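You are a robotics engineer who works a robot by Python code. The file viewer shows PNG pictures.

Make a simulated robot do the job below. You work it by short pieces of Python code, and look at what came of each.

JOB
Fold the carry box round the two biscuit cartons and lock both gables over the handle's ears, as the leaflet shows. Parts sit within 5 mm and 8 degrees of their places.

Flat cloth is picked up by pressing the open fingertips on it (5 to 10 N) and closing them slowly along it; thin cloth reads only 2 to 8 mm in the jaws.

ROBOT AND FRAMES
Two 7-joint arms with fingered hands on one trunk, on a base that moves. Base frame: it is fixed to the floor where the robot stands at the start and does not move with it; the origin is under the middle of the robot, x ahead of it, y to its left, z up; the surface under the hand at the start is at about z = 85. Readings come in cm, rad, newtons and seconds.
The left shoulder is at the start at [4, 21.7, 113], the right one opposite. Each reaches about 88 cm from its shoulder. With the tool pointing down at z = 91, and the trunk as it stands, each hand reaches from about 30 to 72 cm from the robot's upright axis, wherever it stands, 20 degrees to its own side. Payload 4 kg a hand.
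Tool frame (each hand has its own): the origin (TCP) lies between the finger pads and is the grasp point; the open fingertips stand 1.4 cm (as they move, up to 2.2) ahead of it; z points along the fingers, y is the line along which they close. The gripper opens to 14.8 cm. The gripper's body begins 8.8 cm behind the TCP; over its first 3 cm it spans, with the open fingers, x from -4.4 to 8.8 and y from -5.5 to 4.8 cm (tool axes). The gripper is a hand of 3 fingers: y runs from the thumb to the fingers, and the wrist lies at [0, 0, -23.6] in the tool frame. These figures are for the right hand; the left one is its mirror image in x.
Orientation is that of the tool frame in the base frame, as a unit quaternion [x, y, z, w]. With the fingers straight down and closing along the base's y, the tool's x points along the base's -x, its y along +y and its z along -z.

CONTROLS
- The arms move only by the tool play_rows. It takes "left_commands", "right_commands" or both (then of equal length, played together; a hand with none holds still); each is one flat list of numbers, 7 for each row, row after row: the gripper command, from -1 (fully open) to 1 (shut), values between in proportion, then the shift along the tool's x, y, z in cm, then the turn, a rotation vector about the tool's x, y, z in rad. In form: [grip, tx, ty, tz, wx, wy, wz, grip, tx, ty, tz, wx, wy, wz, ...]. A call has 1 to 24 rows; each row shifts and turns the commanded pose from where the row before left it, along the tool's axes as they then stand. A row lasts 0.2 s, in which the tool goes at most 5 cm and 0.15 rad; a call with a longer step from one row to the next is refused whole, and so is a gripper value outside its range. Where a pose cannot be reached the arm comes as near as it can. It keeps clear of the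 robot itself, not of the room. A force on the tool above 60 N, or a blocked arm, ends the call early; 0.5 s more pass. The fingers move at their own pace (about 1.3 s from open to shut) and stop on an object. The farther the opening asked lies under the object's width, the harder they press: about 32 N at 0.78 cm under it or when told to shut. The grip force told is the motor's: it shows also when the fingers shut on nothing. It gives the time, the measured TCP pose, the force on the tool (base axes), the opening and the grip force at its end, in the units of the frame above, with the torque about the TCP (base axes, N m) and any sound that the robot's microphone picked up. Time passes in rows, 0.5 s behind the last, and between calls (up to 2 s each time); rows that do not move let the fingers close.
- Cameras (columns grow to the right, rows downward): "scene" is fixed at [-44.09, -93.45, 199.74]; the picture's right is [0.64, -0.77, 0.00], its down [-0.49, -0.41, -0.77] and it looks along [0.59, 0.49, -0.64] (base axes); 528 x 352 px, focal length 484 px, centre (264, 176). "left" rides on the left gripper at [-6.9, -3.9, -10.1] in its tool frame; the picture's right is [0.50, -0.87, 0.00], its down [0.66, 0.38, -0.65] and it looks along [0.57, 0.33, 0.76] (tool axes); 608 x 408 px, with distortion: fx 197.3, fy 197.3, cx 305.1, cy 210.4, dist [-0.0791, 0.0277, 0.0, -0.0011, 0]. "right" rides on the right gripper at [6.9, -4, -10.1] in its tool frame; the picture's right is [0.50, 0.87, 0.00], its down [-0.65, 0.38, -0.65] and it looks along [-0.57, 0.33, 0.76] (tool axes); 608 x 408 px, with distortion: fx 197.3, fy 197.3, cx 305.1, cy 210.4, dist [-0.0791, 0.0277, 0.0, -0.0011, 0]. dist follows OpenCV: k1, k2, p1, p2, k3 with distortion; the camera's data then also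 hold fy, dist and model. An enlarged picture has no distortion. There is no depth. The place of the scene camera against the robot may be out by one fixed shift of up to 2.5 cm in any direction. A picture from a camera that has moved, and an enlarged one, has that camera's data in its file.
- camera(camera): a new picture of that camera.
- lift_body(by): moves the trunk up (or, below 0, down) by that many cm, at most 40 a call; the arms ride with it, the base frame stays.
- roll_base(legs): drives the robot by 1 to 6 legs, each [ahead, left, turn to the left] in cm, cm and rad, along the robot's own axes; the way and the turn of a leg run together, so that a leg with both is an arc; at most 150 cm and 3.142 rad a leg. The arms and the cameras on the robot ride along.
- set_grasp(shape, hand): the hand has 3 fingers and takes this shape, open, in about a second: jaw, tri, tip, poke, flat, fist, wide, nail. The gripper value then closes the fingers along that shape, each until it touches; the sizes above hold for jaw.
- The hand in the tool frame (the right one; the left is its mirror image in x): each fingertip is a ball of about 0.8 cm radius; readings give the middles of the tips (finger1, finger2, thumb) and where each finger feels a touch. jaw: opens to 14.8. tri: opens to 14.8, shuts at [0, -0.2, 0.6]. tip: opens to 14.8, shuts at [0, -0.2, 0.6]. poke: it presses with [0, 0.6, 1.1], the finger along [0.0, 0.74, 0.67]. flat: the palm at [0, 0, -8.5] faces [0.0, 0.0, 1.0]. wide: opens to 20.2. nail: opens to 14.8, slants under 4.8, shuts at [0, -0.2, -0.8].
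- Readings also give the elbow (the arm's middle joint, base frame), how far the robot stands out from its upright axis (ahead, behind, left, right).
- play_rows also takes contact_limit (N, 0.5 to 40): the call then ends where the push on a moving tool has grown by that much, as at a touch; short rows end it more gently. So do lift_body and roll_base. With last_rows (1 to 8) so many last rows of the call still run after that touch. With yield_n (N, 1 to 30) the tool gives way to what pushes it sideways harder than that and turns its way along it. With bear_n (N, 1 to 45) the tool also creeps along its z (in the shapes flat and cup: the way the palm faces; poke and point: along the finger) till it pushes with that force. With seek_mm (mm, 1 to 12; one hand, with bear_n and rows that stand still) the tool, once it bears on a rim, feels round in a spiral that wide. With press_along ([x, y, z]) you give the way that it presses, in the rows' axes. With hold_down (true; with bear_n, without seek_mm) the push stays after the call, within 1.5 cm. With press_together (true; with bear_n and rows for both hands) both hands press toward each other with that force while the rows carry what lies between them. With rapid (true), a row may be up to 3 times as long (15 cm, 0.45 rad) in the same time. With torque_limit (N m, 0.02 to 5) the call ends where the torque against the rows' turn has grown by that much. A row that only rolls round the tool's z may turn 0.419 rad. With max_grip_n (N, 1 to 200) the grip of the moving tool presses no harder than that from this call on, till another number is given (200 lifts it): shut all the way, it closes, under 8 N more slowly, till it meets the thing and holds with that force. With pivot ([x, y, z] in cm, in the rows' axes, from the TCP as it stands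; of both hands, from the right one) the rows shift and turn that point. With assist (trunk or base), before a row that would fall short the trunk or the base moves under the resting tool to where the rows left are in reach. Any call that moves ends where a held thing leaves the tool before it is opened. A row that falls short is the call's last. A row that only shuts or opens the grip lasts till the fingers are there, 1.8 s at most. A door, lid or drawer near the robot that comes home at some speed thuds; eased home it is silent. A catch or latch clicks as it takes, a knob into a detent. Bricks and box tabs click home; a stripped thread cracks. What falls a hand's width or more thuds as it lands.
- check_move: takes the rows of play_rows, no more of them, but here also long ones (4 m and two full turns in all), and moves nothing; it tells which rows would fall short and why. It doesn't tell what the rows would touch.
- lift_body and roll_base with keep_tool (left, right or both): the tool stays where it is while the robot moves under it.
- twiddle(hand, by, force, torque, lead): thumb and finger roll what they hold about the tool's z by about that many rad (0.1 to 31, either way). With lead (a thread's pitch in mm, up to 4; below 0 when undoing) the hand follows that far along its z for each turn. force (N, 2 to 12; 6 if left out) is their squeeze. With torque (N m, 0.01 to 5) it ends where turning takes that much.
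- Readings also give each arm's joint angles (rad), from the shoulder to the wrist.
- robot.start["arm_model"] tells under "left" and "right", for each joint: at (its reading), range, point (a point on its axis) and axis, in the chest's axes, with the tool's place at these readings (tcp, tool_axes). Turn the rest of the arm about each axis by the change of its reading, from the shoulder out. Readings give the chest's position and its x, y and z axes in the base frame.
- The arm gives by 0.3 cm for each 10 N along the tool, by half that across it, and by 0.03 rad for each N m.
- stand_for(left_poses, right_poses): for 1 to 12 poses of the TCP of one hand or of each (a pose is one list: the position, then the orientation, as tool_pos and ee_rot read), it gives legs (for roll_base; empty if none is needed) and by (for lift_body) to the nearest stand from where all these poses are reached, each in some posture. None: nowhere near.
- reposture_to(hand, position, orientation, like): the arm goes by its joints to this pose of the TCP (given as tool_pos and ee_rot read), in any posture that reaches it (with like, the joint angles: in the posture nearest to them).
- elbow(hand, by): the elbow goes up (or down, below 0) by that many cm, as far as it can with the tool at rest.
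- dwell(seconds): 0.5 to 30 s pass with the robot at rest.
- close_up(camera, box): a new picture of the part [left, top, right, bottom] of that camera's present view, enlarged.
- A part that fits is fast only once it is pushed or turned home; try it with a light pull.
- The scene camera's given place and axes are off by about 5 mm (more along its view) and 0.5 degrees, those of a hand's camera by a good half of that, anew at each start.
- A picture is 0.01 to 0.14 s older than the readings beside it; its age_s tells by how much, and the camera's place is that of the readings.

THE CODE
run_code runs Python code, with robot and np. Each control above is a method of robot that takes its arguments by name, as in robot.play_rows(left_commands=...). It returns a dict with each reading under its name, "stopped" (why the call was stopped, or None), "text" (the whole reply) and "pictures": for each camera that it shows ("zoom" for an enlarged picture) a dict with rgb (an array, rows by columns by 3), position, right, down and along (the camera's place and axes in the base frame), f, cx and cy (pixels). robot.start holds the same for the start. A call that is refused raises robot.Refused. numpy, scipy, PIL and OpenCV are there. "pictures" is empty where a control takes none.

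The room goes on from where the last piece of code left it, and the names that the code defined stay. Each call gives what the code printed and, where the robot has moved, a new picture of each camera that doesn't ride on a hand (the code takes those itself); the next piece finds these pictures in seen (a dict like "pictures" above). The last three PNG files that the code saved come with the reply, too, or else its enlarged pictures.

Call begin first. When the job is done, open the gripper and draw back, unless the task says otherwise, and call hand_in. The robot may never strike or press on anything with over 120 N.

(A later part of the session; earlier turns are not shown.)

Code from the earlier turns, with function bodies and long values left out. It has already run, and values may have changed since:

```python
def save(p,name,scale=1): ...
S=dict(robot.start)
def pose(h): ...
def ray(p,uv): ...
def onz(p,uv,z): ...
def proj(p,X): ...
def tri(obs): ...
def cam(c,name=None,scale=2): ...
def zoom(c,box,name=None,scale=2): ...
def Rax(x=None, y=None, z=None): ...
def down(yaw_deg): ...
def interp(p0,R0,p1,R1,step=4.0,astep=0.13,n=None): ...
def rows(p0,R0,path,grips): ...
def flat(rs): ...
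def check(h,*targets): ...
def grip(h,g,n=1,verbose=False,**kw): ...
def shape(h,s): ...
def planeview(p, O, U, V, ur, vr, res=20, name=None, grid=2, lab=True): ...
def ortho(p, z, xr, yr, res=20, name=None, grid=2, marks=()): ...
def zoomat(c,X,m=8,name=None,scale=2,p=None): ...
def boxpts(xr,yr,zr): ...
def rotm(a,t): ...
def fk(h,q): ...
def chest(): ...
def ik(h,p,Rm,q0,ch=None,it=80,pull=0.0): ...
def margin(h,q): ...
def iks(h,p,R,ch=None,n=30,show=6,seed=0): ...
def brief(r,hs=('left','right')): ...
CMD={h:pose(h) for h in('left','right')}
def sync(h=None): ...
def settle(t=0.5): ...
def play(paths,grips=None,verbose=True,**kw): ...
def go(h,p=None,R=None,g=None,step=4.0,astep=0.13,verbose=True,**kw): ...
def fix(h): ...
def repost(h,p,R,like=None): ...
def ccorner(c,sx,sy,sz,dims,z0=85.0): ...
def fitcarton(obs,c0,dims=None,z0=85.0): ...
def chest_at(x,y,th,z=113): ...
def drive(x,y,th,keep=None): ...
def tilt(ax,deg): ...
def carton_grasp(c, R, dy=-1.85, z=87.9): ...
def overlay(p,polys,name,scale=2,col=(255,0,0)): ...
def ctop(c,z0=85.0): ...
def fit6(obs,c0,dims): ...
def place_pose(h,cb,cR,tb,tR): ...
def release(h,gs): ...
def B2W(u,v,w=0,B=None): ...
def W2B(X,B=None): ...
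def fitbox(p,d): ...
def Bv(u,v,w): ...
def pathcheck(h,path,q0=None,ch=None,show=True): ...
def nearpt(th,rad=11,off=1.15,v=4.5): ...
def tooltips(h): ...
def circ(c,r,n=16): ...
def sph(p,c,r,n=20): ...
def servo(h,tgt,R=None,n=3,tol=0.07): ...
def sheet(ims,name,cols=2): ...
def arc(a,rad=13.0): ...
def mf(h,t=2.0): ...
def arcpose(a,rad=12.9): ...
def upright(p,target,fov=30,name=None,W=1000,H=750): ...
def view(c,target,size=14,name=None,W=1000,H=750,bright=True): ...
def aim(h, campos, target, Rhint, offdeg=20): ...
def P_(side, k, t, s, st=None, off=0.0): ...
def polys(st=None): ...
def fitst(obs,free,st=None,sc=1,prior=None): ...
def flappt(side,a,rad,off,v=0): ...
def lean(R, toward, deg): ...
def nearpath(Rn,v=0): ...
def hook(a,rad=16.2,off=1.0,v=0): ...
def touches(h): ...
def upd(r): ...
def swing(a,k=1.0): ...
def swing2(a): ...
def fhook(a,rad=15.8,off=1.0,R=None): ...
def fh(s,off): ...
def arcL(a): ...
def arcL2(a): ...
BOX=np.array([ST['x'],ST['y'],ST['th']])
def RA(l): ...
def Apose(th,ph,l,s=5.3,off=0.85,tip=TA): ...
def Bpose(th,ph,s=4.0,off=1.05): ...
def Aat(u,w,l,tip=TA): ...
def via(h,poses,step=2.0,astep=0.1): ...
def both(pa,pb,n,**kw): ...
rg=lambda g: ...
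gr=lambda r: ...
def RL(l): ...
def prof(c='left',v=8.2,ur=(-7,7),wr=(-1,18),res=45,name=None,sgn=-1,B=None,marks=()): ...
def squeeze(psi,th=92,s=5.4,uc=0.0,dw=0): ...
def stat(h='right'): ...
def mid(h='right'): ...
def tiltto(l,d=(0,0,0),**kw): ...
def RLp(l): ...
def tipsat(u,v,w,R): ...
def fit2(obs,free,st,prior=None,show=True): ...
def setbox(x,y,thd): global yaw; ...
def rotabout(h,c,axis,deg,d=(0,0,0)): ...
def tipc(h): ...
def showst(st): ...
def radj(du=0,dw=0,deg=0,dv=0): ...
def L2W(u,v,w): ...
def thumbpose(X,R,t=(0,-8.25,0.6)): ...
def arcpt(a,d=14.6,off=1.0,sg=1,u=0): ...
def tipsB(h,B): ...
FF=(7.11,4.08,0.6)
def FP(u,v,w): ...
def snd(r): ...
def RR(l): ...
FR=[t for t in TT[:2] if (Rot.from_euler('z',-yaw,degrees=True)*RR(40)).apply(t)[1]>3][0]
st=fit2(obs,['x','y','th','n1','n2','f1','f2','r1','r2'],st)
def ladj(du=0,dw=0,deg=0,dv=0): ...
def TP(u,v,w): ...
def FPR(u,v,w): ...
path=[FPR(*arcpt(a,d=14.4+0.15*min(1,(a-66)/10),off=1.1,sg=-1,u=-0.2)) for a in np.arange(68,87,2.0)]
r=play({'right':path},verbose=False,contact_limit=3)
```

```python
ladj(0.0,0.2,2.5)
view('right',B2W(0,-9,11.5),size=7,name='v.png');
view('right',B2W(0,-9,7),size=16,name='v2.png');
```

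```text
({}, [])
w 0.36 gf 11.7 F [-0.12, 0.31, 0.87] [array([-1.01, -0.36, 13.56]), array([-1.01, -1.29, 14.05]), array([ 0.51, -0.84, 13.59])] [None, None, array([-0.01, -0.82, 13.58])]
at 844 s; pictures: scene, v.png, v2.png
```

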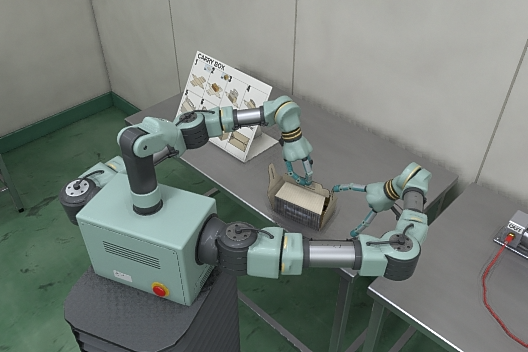

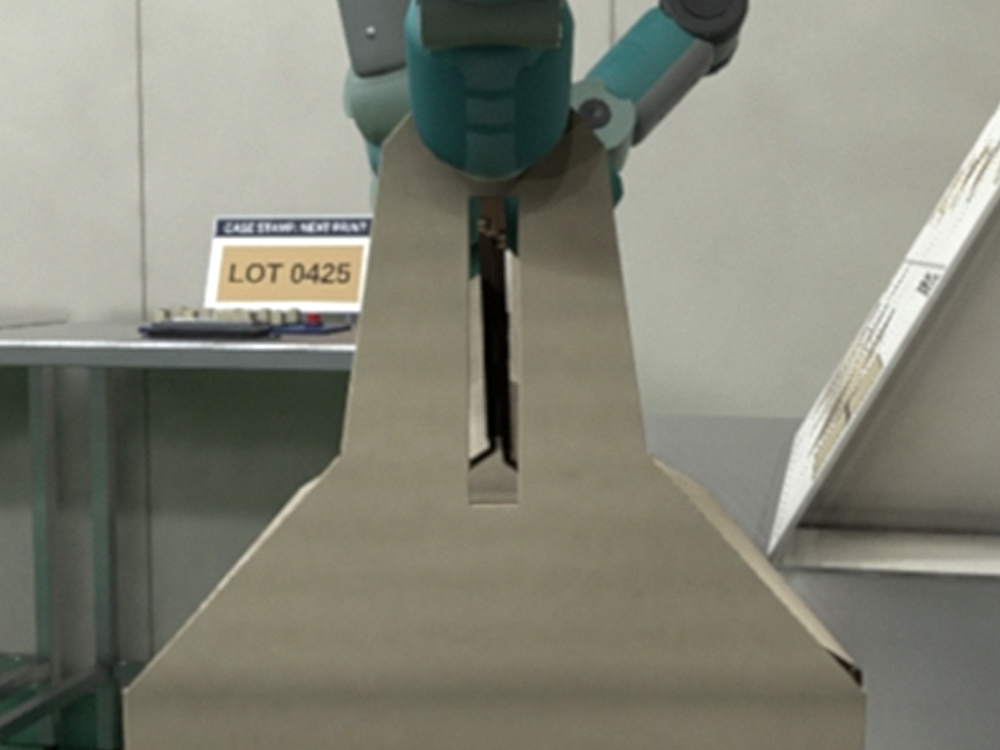

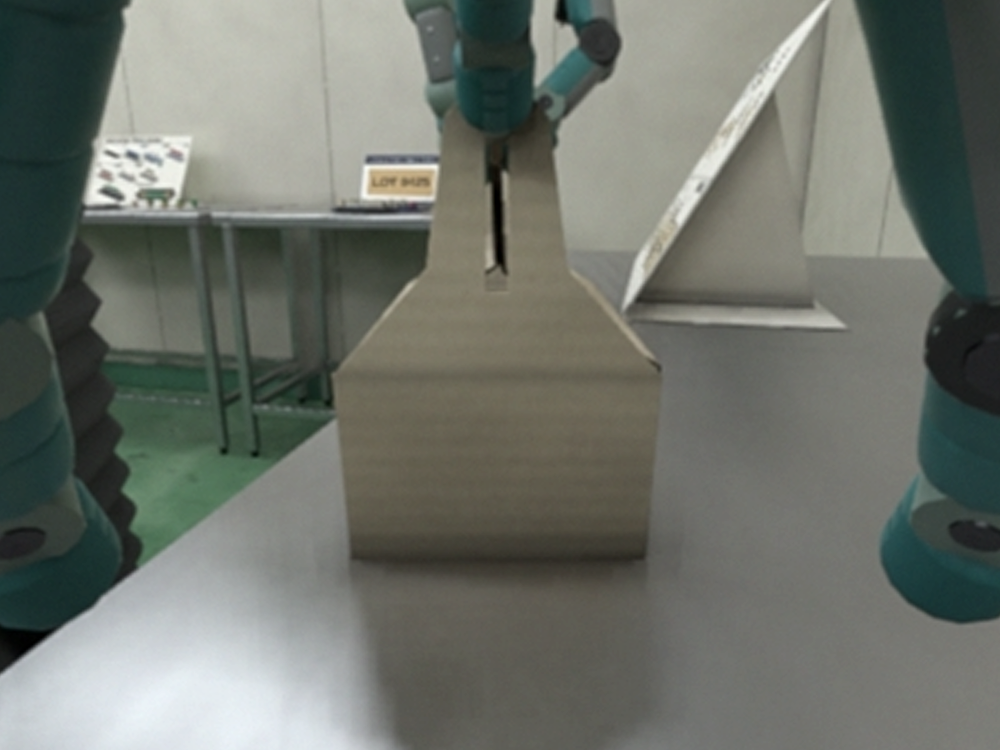

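```python
print(W2B(CMD['right'][0]+CMD['right'][1].apply(FR)))
path=[FPR(-0.2,-v,14.5) for v in np.arange(10.4,8.3,-0.3)]
r=play({'right':path},verbose=False,contact_limit=3); print(r['stopped'],snd(r)); r=settle(0.5); print(tipsB('right',BOX)); stat('right'); stat('left')
view('right',B2W(0,-8,11.5),size=7,name='v.png');
zs=zoom('scene',[280,160,352,214],'z.png',scale=2);
```

```text
[ -0.2  -10.69  14.44]
None ({}, [])
[array([ -7.24, -18.33,   7.21]), array([-0.23, -8.74, 14.96]), array([  6.95, -18.18,   7.26])]
w 14.74 gf 0.0 F [-0.08, -0.41, -0.01] [array([ -7.24, -18.33,   7.21]), array([-0.23, -8.74, 14.96]), array([  6.95, -18.18,   7.26])] [None, array([ 0.11, -7.78, 15.  ]), None]
w 0.36 gf 12.3 F [-0.19, 0.19, 1.44] [array([-1.01, -0.36, 13.56]), array([-1.01, -1.29, 14.05]), array([ 0.51, -0.84, 13.59])] [None, None, array([-0.04, -0.81, 13.58])]
at 846 s; pictures: scene, v.png, z.png
```

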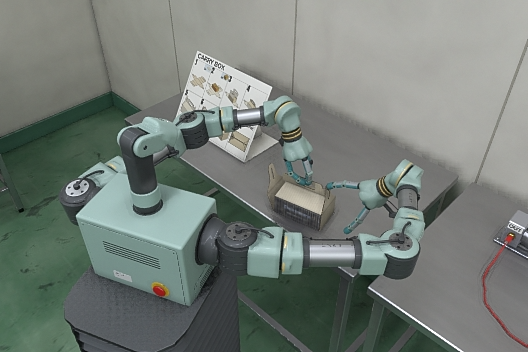

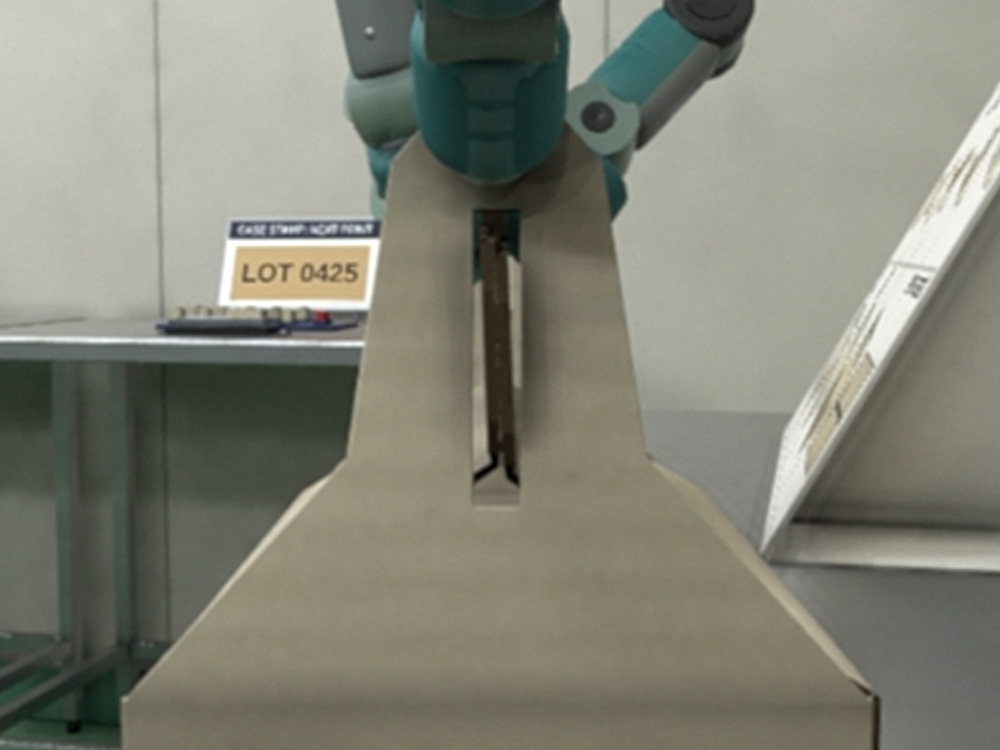

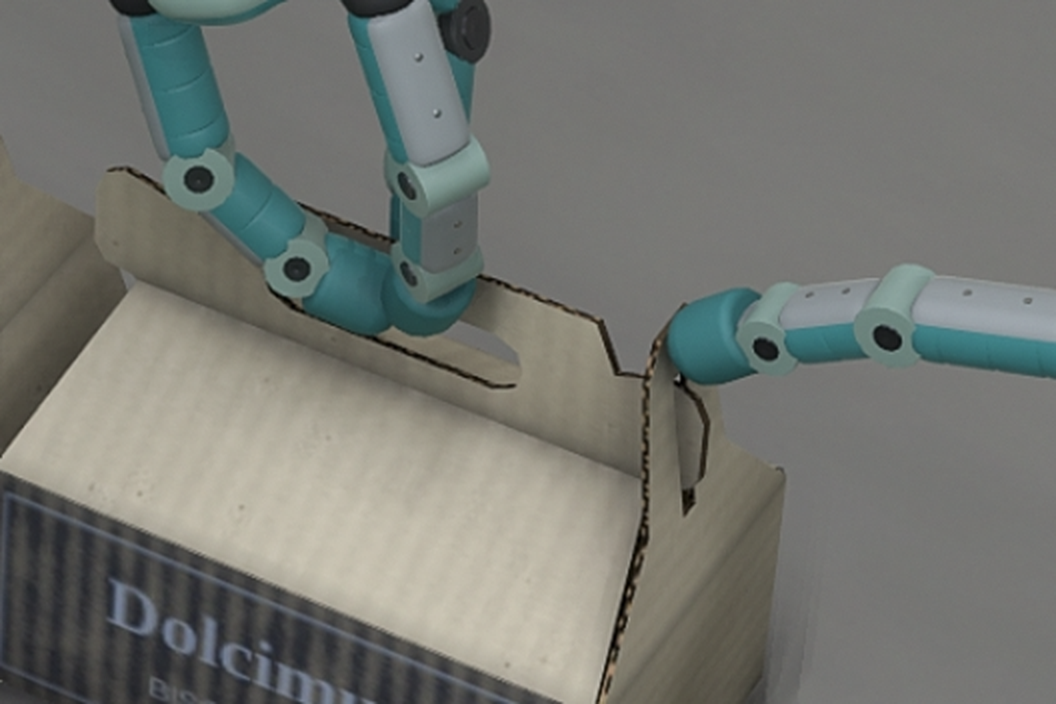

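```python
def rows_sound(r,r2): return [x.get('heard') for x in (r,r2)]
for v,w in [(8.2,14.4),(7.8,14.3),(7.4,14.25),(7.1,14.2),(6.85,14.15),(6.65,14.1)]:
    r=go('right',*FPR(-0.2,-v,w),step=0.15,verbose=False,contact_limit=2.5); h1=r.get('heard'); r2=robot.dwell(seconds=0.6); upd(r2)
    print(v,r['stopped'],h1,r2.get('heard'),tipsB('right',BOX)[1],S['right_mean force'],S['left_mean force'])
    if np.linalg.norm(S['right_mean force'])>1.6 or r['stopped']: break
view('right',B2W(0,-7,11.5),size=7,name='v.png');
zs=zoom('scene',[280,160,352,214],'z.png',scale=2);
view('left',B2W(0,-6,12),size=9,name='v2.png');
```

```text
8.2 None None None [-0.21 -8.37 14.78] [0.15, 0.05, 0.37] [-0.11, -0.16, 1.12]
7.8 None None None [-0.21 -7.93 14.6 ] [-0.55, -0.67, 0.32] [0.12, 0.03, 0.99]
7.4 None click None [-0.39 -7.41 14.71] [-0.07, -0.36, 0.14] [-0.18, 0.35, 1.51]
7.1 None click, click None [-0.26 -7.43 14.61] [0.09, -1.8, 0.26] [-0.17, 0.83, 0.86]
at 853 s; pictures: scene, v.png, z.png, v2.png
```

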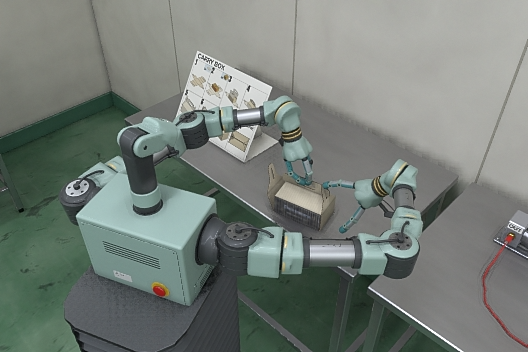

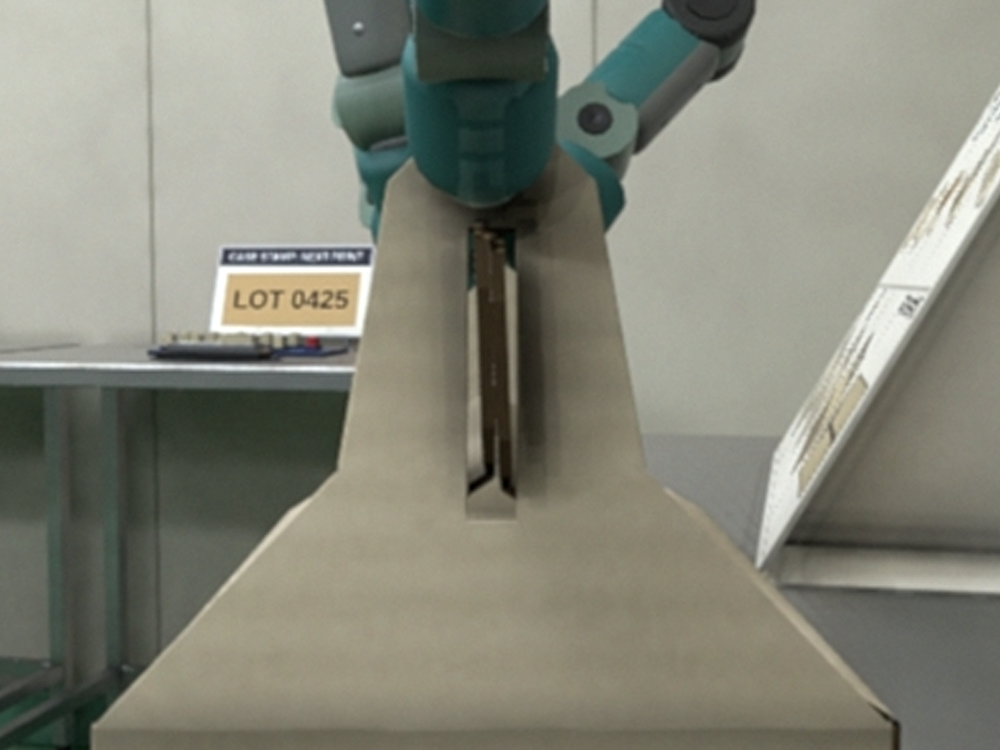

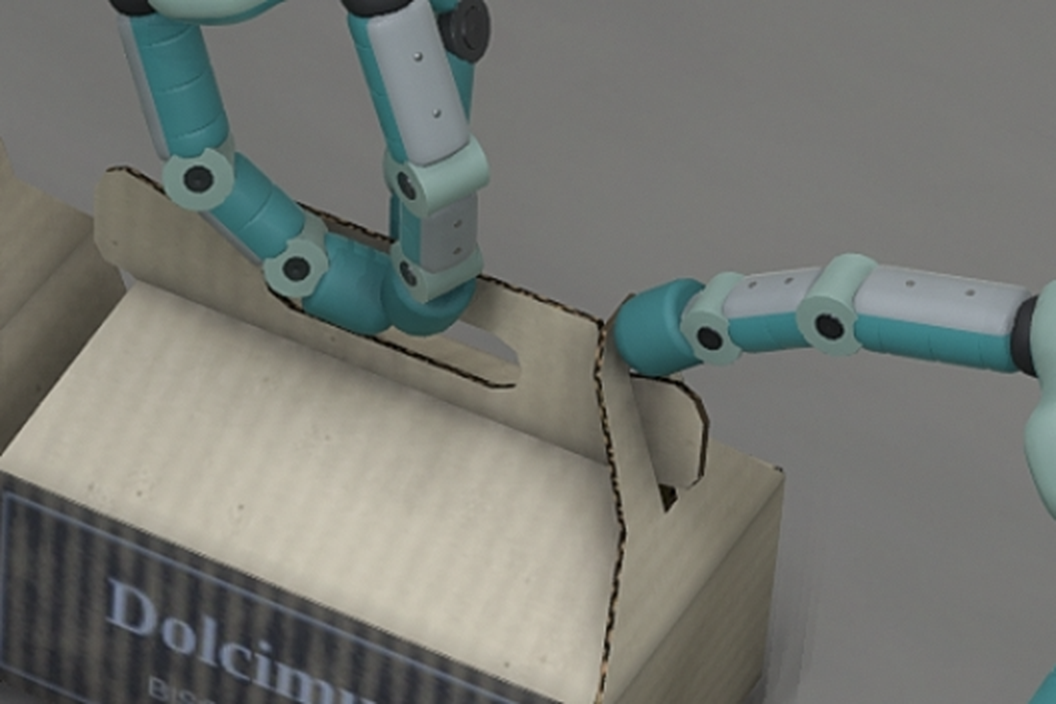

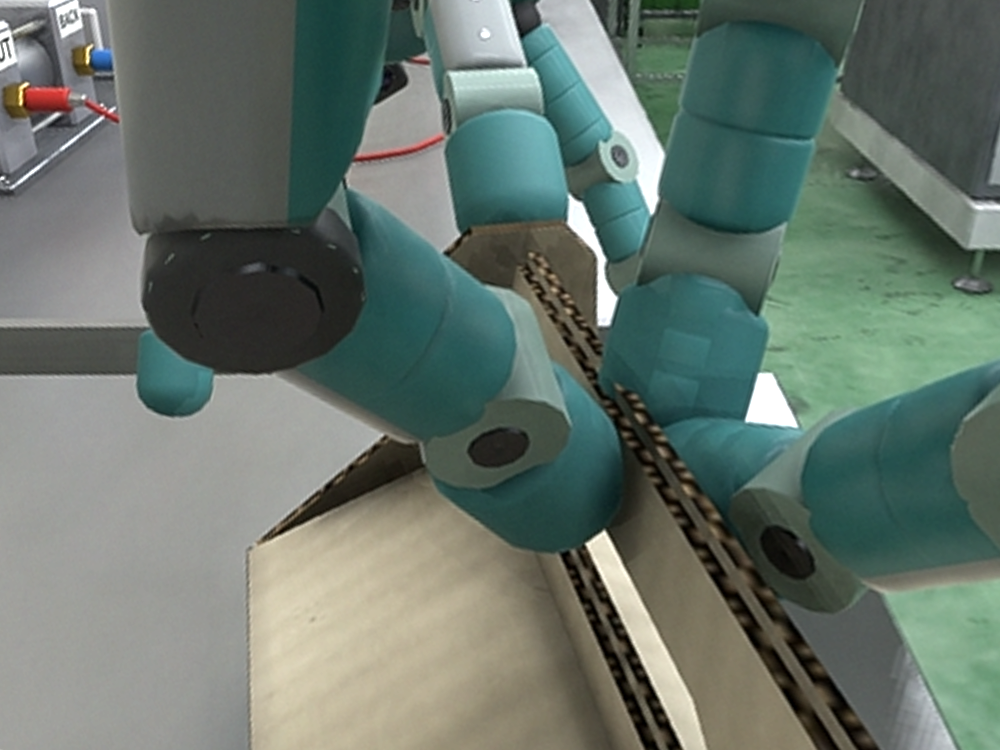

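```python
zs=zoom('scene',[262,162,352,232],'z.png',scale=2); print(zs['rgb'].shape, zs['f'], zs['cx'], zs['cy'])
s4=dict(st); s4.update(x=53.42,y=-29.2,th=np.radians(7.85),n1=90,n2=59,n3=-59,f1=88.5,f2=62,f3=-60,r1=90,r2=20,l1=62,l2=5)
overlay(zs,polys(s4),'o.png',scale=2)
```

```text
(352, 528, 3) 2431.6 47.8 70.4
at 853 s; pictures: z.png, o.png
```

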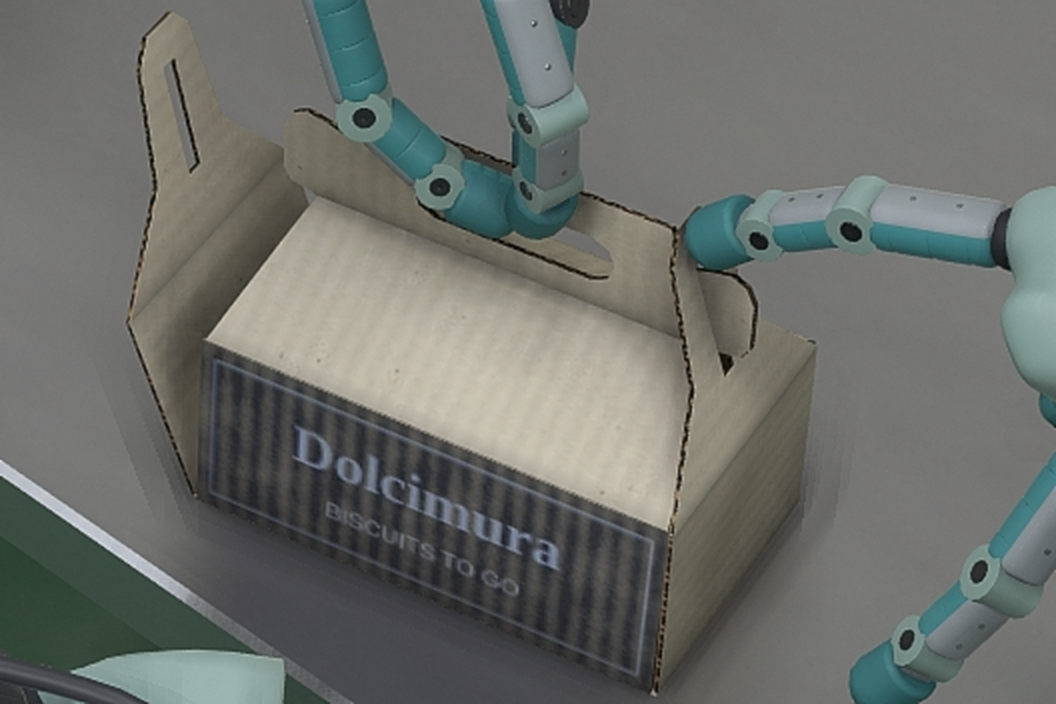

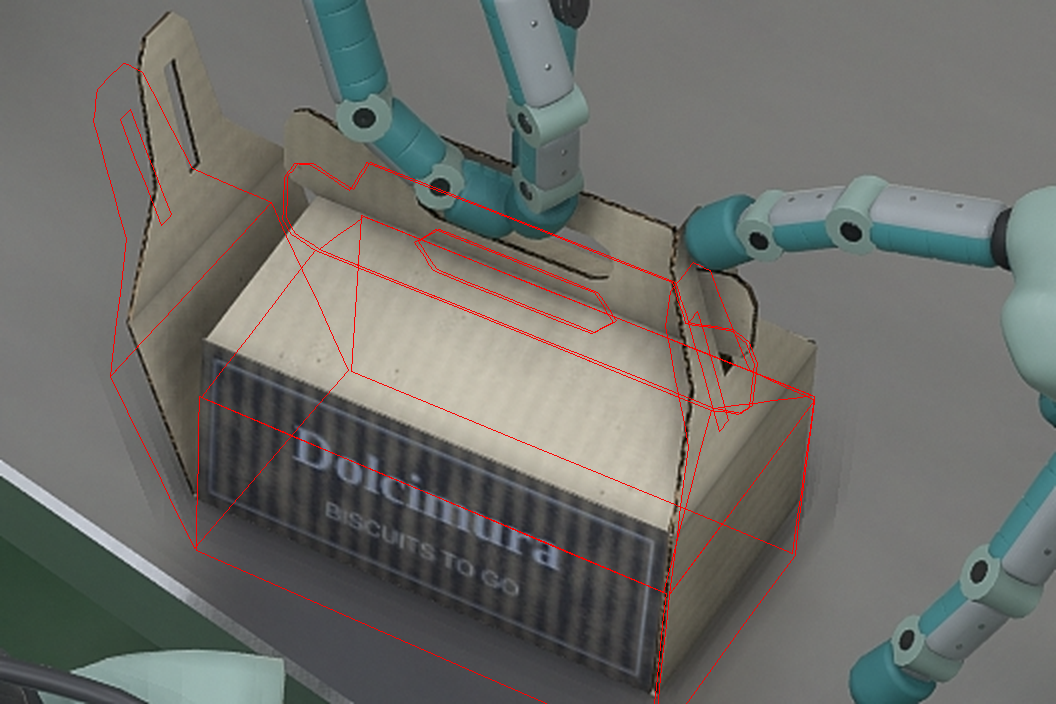

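```python
def H(x,y): return (x/2,y/2)
obs=[(zs,('n',1,8.48,0),H(199,496)),(zs,('n',2,8.48,0),H(205,341)),(zs,('r',2,-5.22,0),H(672,530)),(zs,('r',1,-5.22,0),H(655,692)),(zs,('r',2,5.22,0),H(812,343)),(zs,('r',1,5.22,0),H(799,497)),
(zs,('n',3,7.2,0),H(316,197)),(zs,('n',3,-5.45,4.53),H(676,229)),(zs,('r',2,-2.12,3.4),H(690,395)),(zs,('r',2,-1.53,7.6),H(673,258)),(zs,('r',2,-0.32,2.72),H(724,376)),
(zs,('l',2,-5.22,0),H(129,321)),(zs,('l',2,-0.81,8.4),H(143,40)),(zs,('l',2,0.81,8.4),H(170,12)),(zs,('l',2,-2.12,3.4),H(155,187)),(zs,('n',3,7.53,3.53),H(304,110))]
s5=fit2(obs,['x','y','th','n1','n2','n3','r1','r2','l1','l2'],s4); showst(s5)
overlay(zs,polys(s5),'o.png',scale=2)
```

```text
{'x': 55.69, 'y': -27.69, 'th': np.float64(8.05), 'n1': 88.93, 'n2': 57.36, 'n3': -57.66, 'r1': 90.34, 'r2': 18.04, 'l1': 65.57, 'l2': 9.29} rms 1.64 [ 2. -1. -0.  1. -1.  1.  0. -2.  1.  0. -2.  0.  1. -0. -3. -1.  1. -3. -0.  5. -1. -2.  0.  1.  0.  0. -1.  1.  0. -0.  3.  1.]
n wall top [-5.35  6.95] crease [-0.36 10.28] top [-0.47 14.81]
f wall top [5.4  6.95] crease [0.18 9.9 ] top [ 0.14 14.43]
at 853 s; pictures: o.png
```

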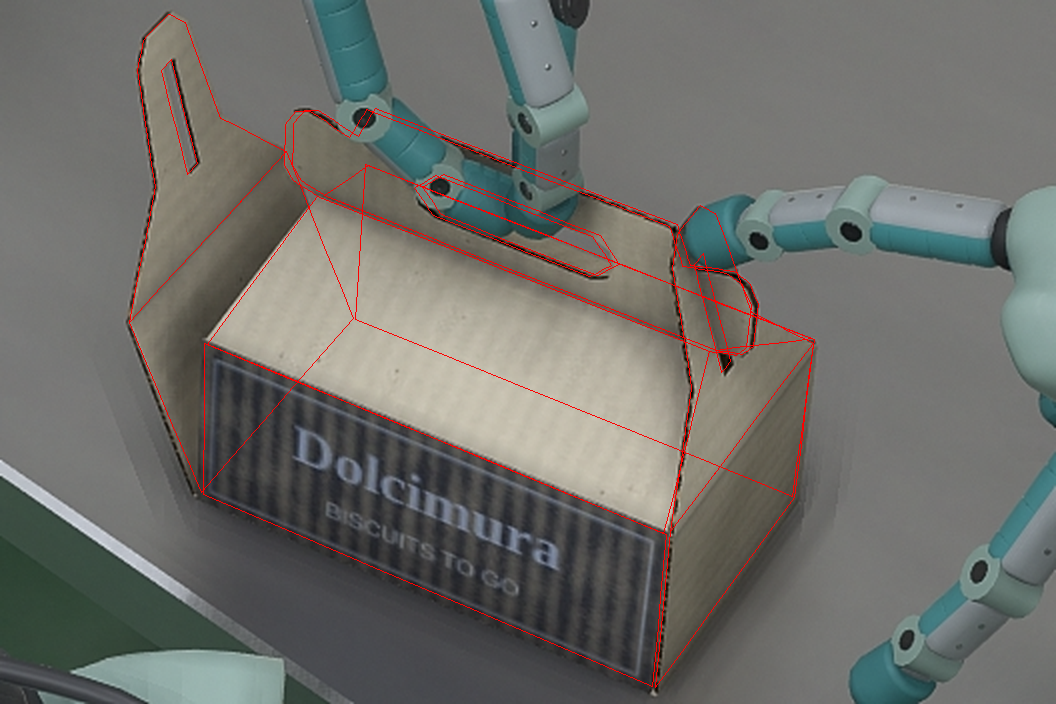

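```python
def dw(t=0.6):
    r=robot.dwell(seconds=t); upd(r); 
    if r.get('heard'): print('  heard',r['heard'])
    return r
r=go('right',*FPR(-0.2,-7.25,14.2),step=0.1,verbose=False); print(r.get('heard')); dw(1.0); stat('right'); stat('left')
r=grip('left',1.0,2,max_grip_n=3); print(r.get('heard')); dw(1.0); stat('left')
r=grip('left',0.6,3); print(r.get('heard')); dw(1.5); stat('left'); stat('right')
view('right',B2W(0,-7,11.5),size=7,name='v.png');
view('left',B2W(0,-2,12),size=16,name='v2.png');
```

```text
None
w 14.75 gf 0.1 F [-0.28, -1.17, 0.14] [array([ -7.21, -17.  ,   6.71]), array([-0.21, -7.31, 14.47]), array([  6.98, -16.84,   6.74])] [None, array([ 0.01, -6.41, 14.45]), None]
w 0.36 gf 11.5 F [-0.18, 0.76, 0.89] [array([-0.99, -0.34, 13.56]), array([-1.  , -1.27, 14.05]), array([ 0.53, -0.82, 13.59])] [None, None, array([-0.  , -0.87, 13.65])]
None
w 0.41 gf 3.0 F [-0.15, 1.14, 1.51] [array([-1.01, -0.23, 13.42]), array([-0.99, -1.48, 13.95]), array([ 0.49, -0.79, 13.62])] [None, None, array([-0.02, -0.82, 13.7 ])]
None
w 2.87 gf 0.0 F [-0.19, -0.11, 0.05] [array([-1.76,  1.12, 12.96]), array([-1.61, -2.63, 14.38]), array([ 1.68, -0.76, 13.54])] []
w 14.75 gf 0.1 F [-0.26, -0.1, 0.0] [array([ -7.24, -16.97,   6.79]), array([-0.33, -7.31, 14.57]), array([  6.95, -16.81,   6.84])] []
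at 860 s; pictures: scene, v.png, v2.png
```

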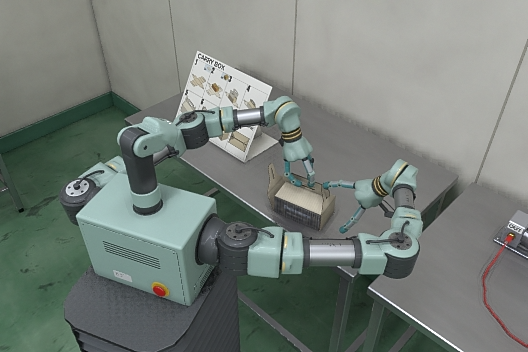

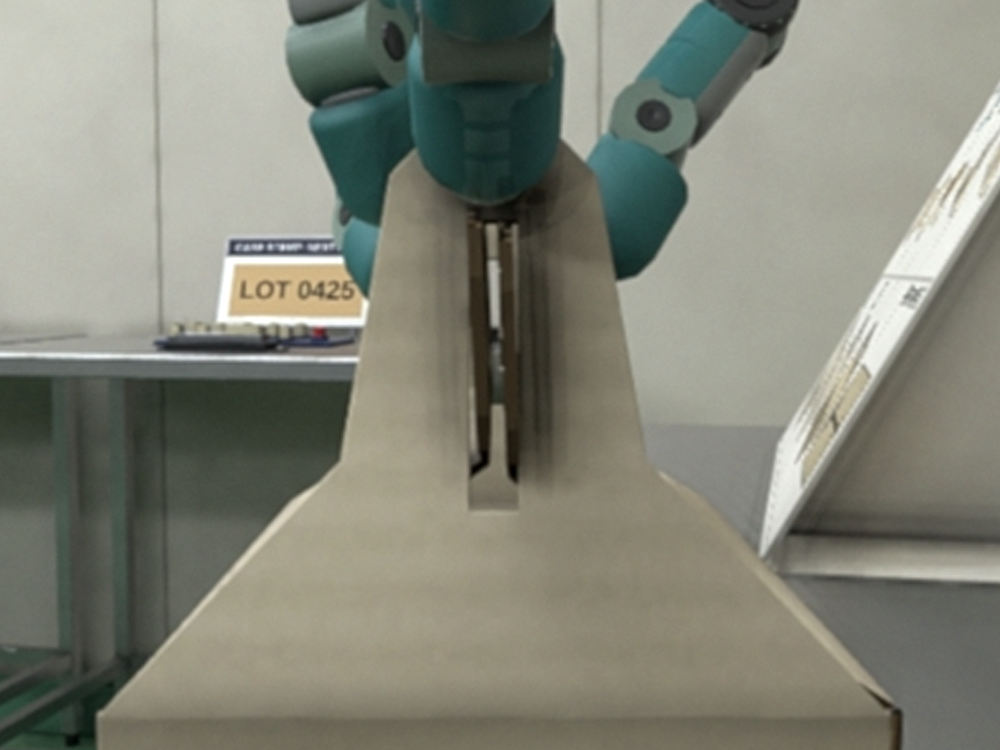

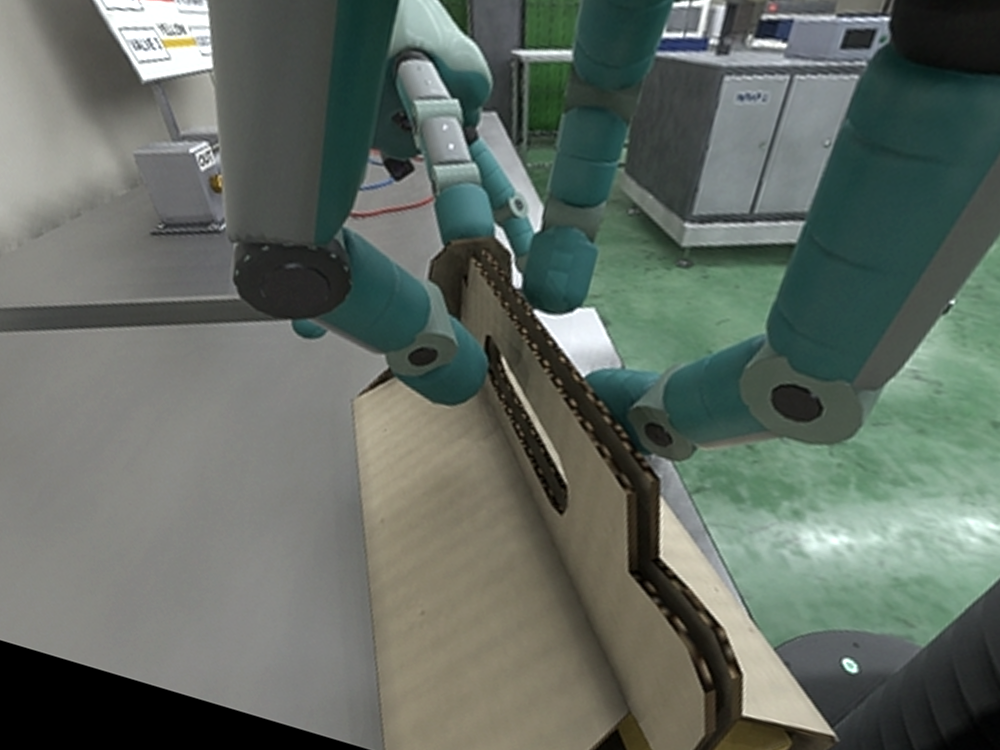

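```python
def rep(tag,r=None,t=1.0):
    h=r.get('heard') if r is not None else None
    r2=robot.dwell(seconds=t); upd(r2)
    print(tag,'heard',h,r2.get('heard'),'| L w',S['left_grip_width'],'gf',S['left_grip_force'],'F',S['left_mean force'],'pos',W2B(np.array(S['left_tool_pos'])).round(2),'| R w',S['right_grip_width'],'F',S['right_mean force'],'pos',W2B(np.array(S['right_tool_pos'])).round(2))
r=grip('left',1.0,3,max_grip_n=5); rep('pinch',r,1.5)
ims=[view('right',B2W(0,-7,12),size=5)['rgb']]
for i in range(3):
    r=go('left',CMD['left'][0]+Bv(0,0,-0.15),step=0.1,verbose=False); rep('down',r,1.5)
    ims.append(view('right',B2W(0,-7,12),size=5)['rgb'])
from PIL import Image
Image.fromarray(np.hstack([np.asarray(i)[:,350:650] for i in ims]).astype('uint8')).save('s.png')
```

```text
pinch heard click None | L w 0.6 gf 5.3 F [0.12, -0.1, 0.07] pos [-0.6  -0.52 14.13] | R w 14.75 F [0.1, -0.29, 0.22] pos [ -0.18 -14.07   9.84]
down heard None None | L w 0.62 gf 6.0 F [0.26, 0.12, 1.89] pos [-0.64 -0.46 14.18] | R w 14.74 F [-0.15, 0.31, 0.06] pos [ -0.19 -14.06   9.85]
down heard None None | L w 0.62 gf 5.2 F [0.27, 0.04, 4.98] pos [-0.51 -0.58 14.06] | R w 14.74 F [0.18, -0.12, 0.09] pos [ -0.21 -14.05   9.86]
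down heard None None | L w 0.62 gf 5.2 F [0.86, 0.36, 6.68] pos [-0.54 -0.59 14.01] | R w 14.74 F [-0.05, -0.26, 0.16] pos [ -0.21 -14.05   9.86]
at 869 s; pictures: scene, s.png
```

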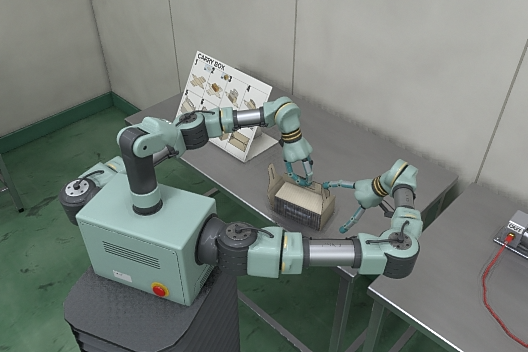

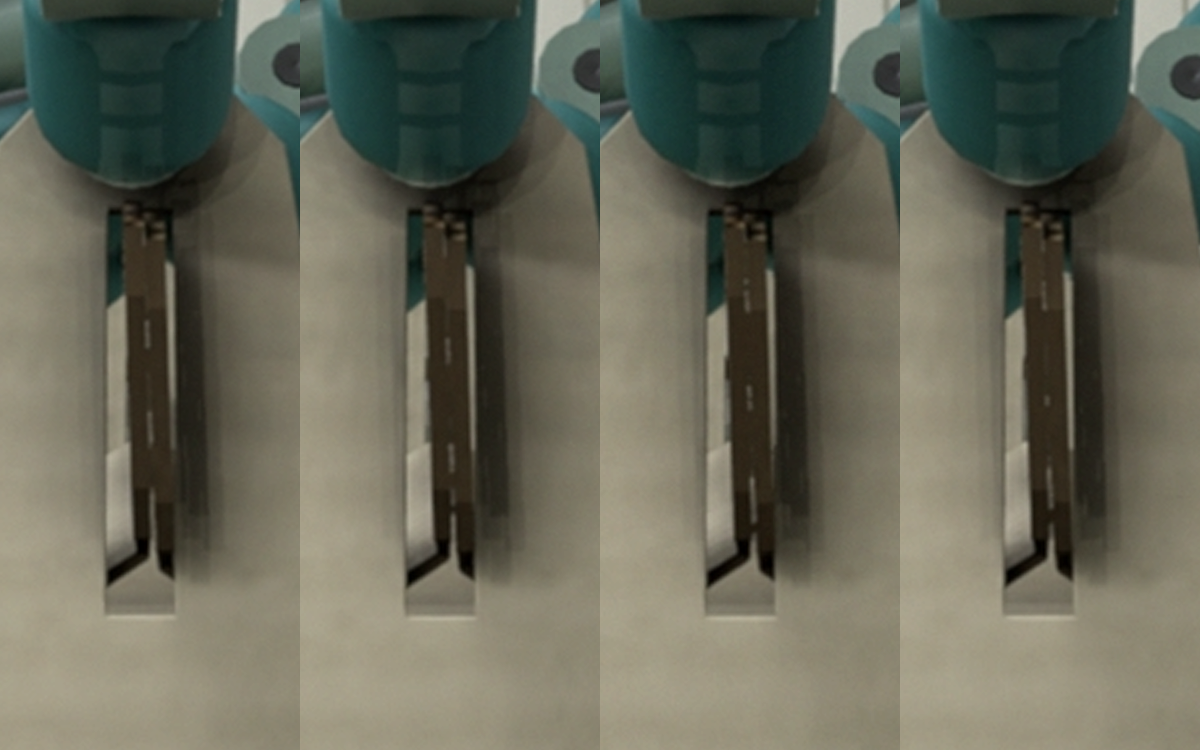

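```python
for i in range(3):
    r=go('left',CMD['left'][0]+Bv(0,0,0.12),step=0.1,verbose=False); rep('up',r,1.0)
    if S['left_mean force'][2]<0.7: break
view('right',B2W(0,-7,11.5),size=7,name='v.png');
zs=zoom('scene',[300,170,336,200],'z.png',scale=2);
view('left',B2W(0,-6,12.5),size=6,name='v2.png');
```

```text
up heard None None | L w 0.62 gf 5.4 F [-0.2, -0.07, 5.59] pos [-0.52 -0.58 14.02] | R w 14.74 F [-0.03, -0.36, -0.17] pos [ -0.21 -14.05   9.86]
up heard None None | L w 0.62 gf 4.9 F [0.81, -1.03, 2.71] pos [-0.55 -0.55 14.07] | R w 14.74 F [0.07, -0.16, 0.0] pos [ -0.19 -14.07   9.86]
up heard None None | L w 0.62 gf 4.9 F [0.47, -0.48, 1.59] pos [-0.54 -0.55 14.08] | R w 14.74 F [0.01, 0.01, -0.02] pos [ -0.19 -14.06   9.85]
at 874 s; pictures: scene, v.png, z.png, v2.png
```

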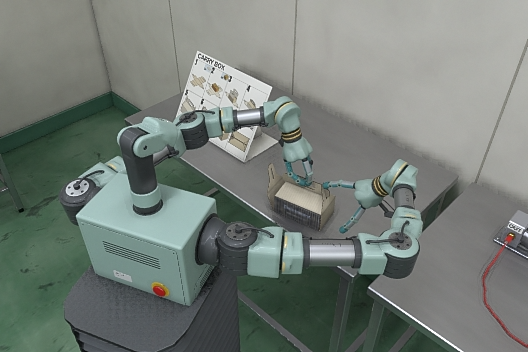

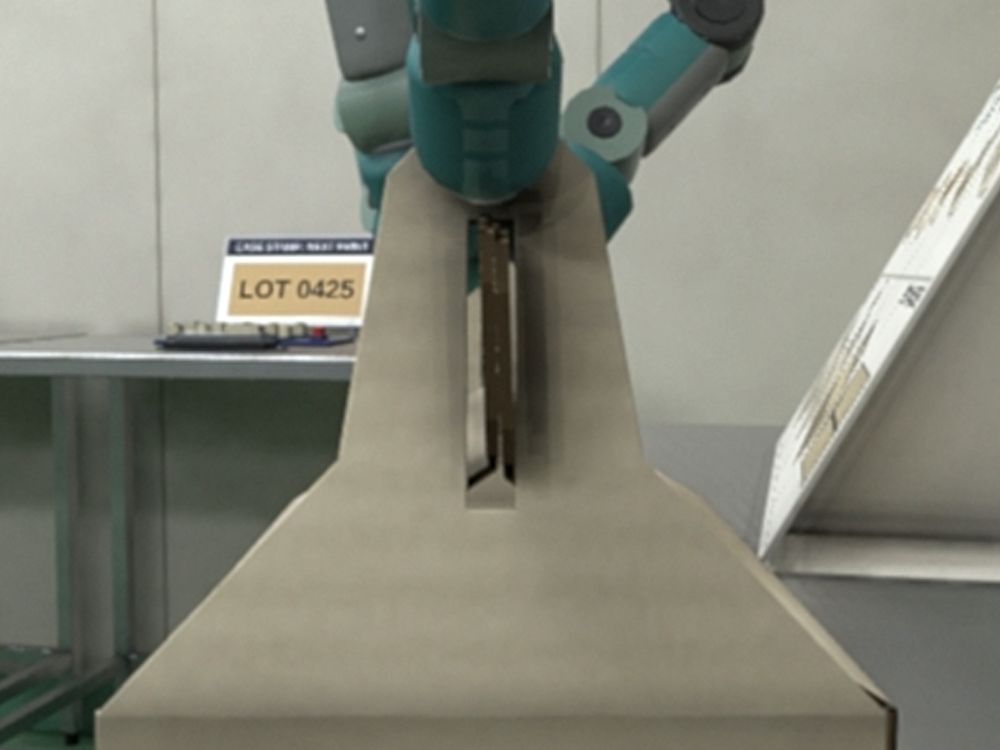

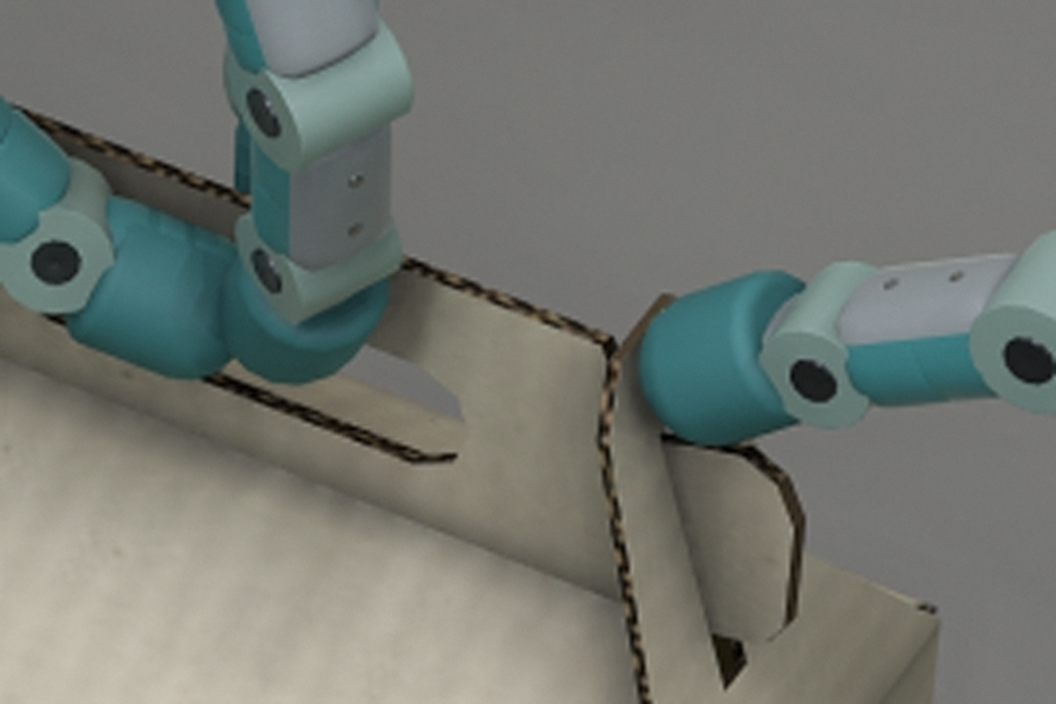

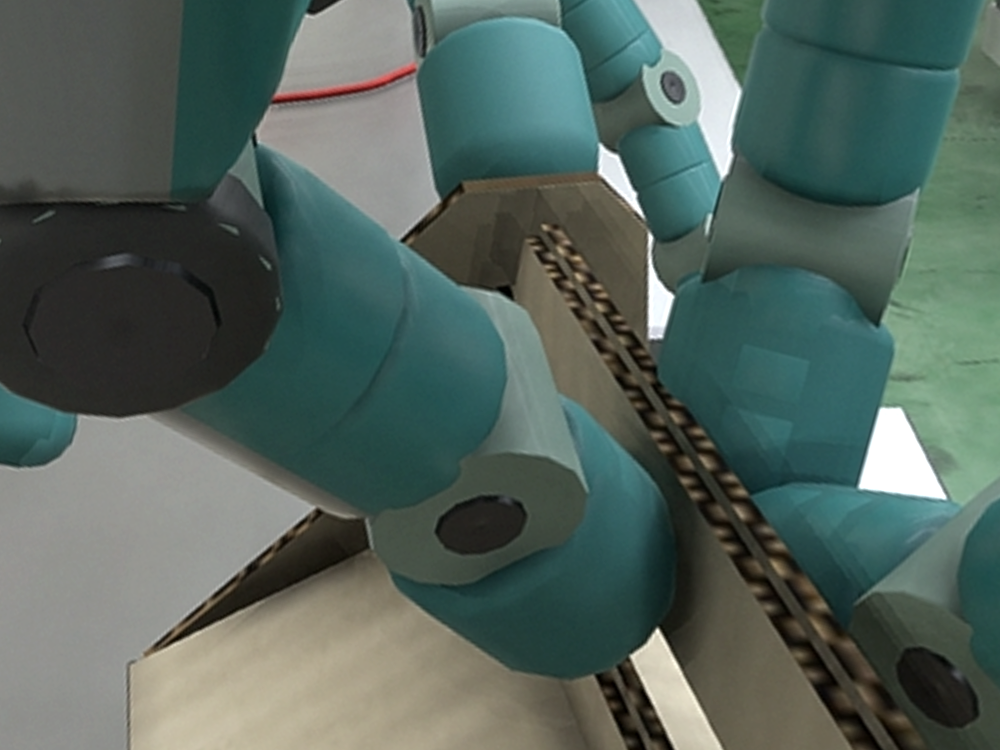

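```python
r=go('left',CMD['left'][0]+Bv(-0.08,0,0.1),step=0.1,verbose=False); rep('up',r,1.0)
r=grip('left',0.55,3); rep('open',r,1.5)
a=view('right',B2W(0,-7,12),size=5,name='v0.png')
p,R=CMD['left']; z=R.apply([0,0,1])
r=go('left',p-6.5*z,step=0.7,contact_limit=2,verbose=False); print(r['stopped'],r.get('heard'))
R=RL(40)
def FP(u,v,w): return thumbpose(B2W(u,v,w),RL(40),FF)
go('left',B2W(0,16,22),RLp(35),step=2.0,verbose=False)
go('left',*FP(0,19,21),g=-1,step=2.0,verbose=False); grip('left',-1,2)
r=go('left',*FP(0,19,14.5),step=1.2,contact_limit=3,verbose=False); rep('posed',r); print(tipsB('left',BOX))
pl=view('left',B2W(0,10,9),size=18,name='v.png');
zs=zoom('scene',[262,162,352,232],'z.png',scale=2);
```

```text
up heard None None | L w 0.61 gf 4.8 F [-0.13, 0.7, 0.13] pos [-0.72 -0.51 14.12] | R w 14.7 F [0.02, -0.8, 0.51] pos [ -0.19 -14.08   9.86]
open heard None None | L w 3.43 gf 0.0 F [0.06, 0.1, -0.17] pos [-0.71 -0.5  14.16] | R w 14.67 F [0.11, -0.28, 0.07] pos [ -0.19 -14.06   9.85]
None None
posed heard None None | L w 14.74 gf 0.0 F [-0.09, -0.1, 0.21] pos [-0.27 25.97  9.64] | R w 14.76 F [0.07, 0.1, -0.25] pos [ -0.18 -14.05   9.88]
[array([-7.26, 28.73,  6.56]), array([-0.29, 19.34, 14.41]), array([ 6.82, 28.67,  6.56])]
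at 892 s; pictures: scene, v0.png, v.png, z.png
```

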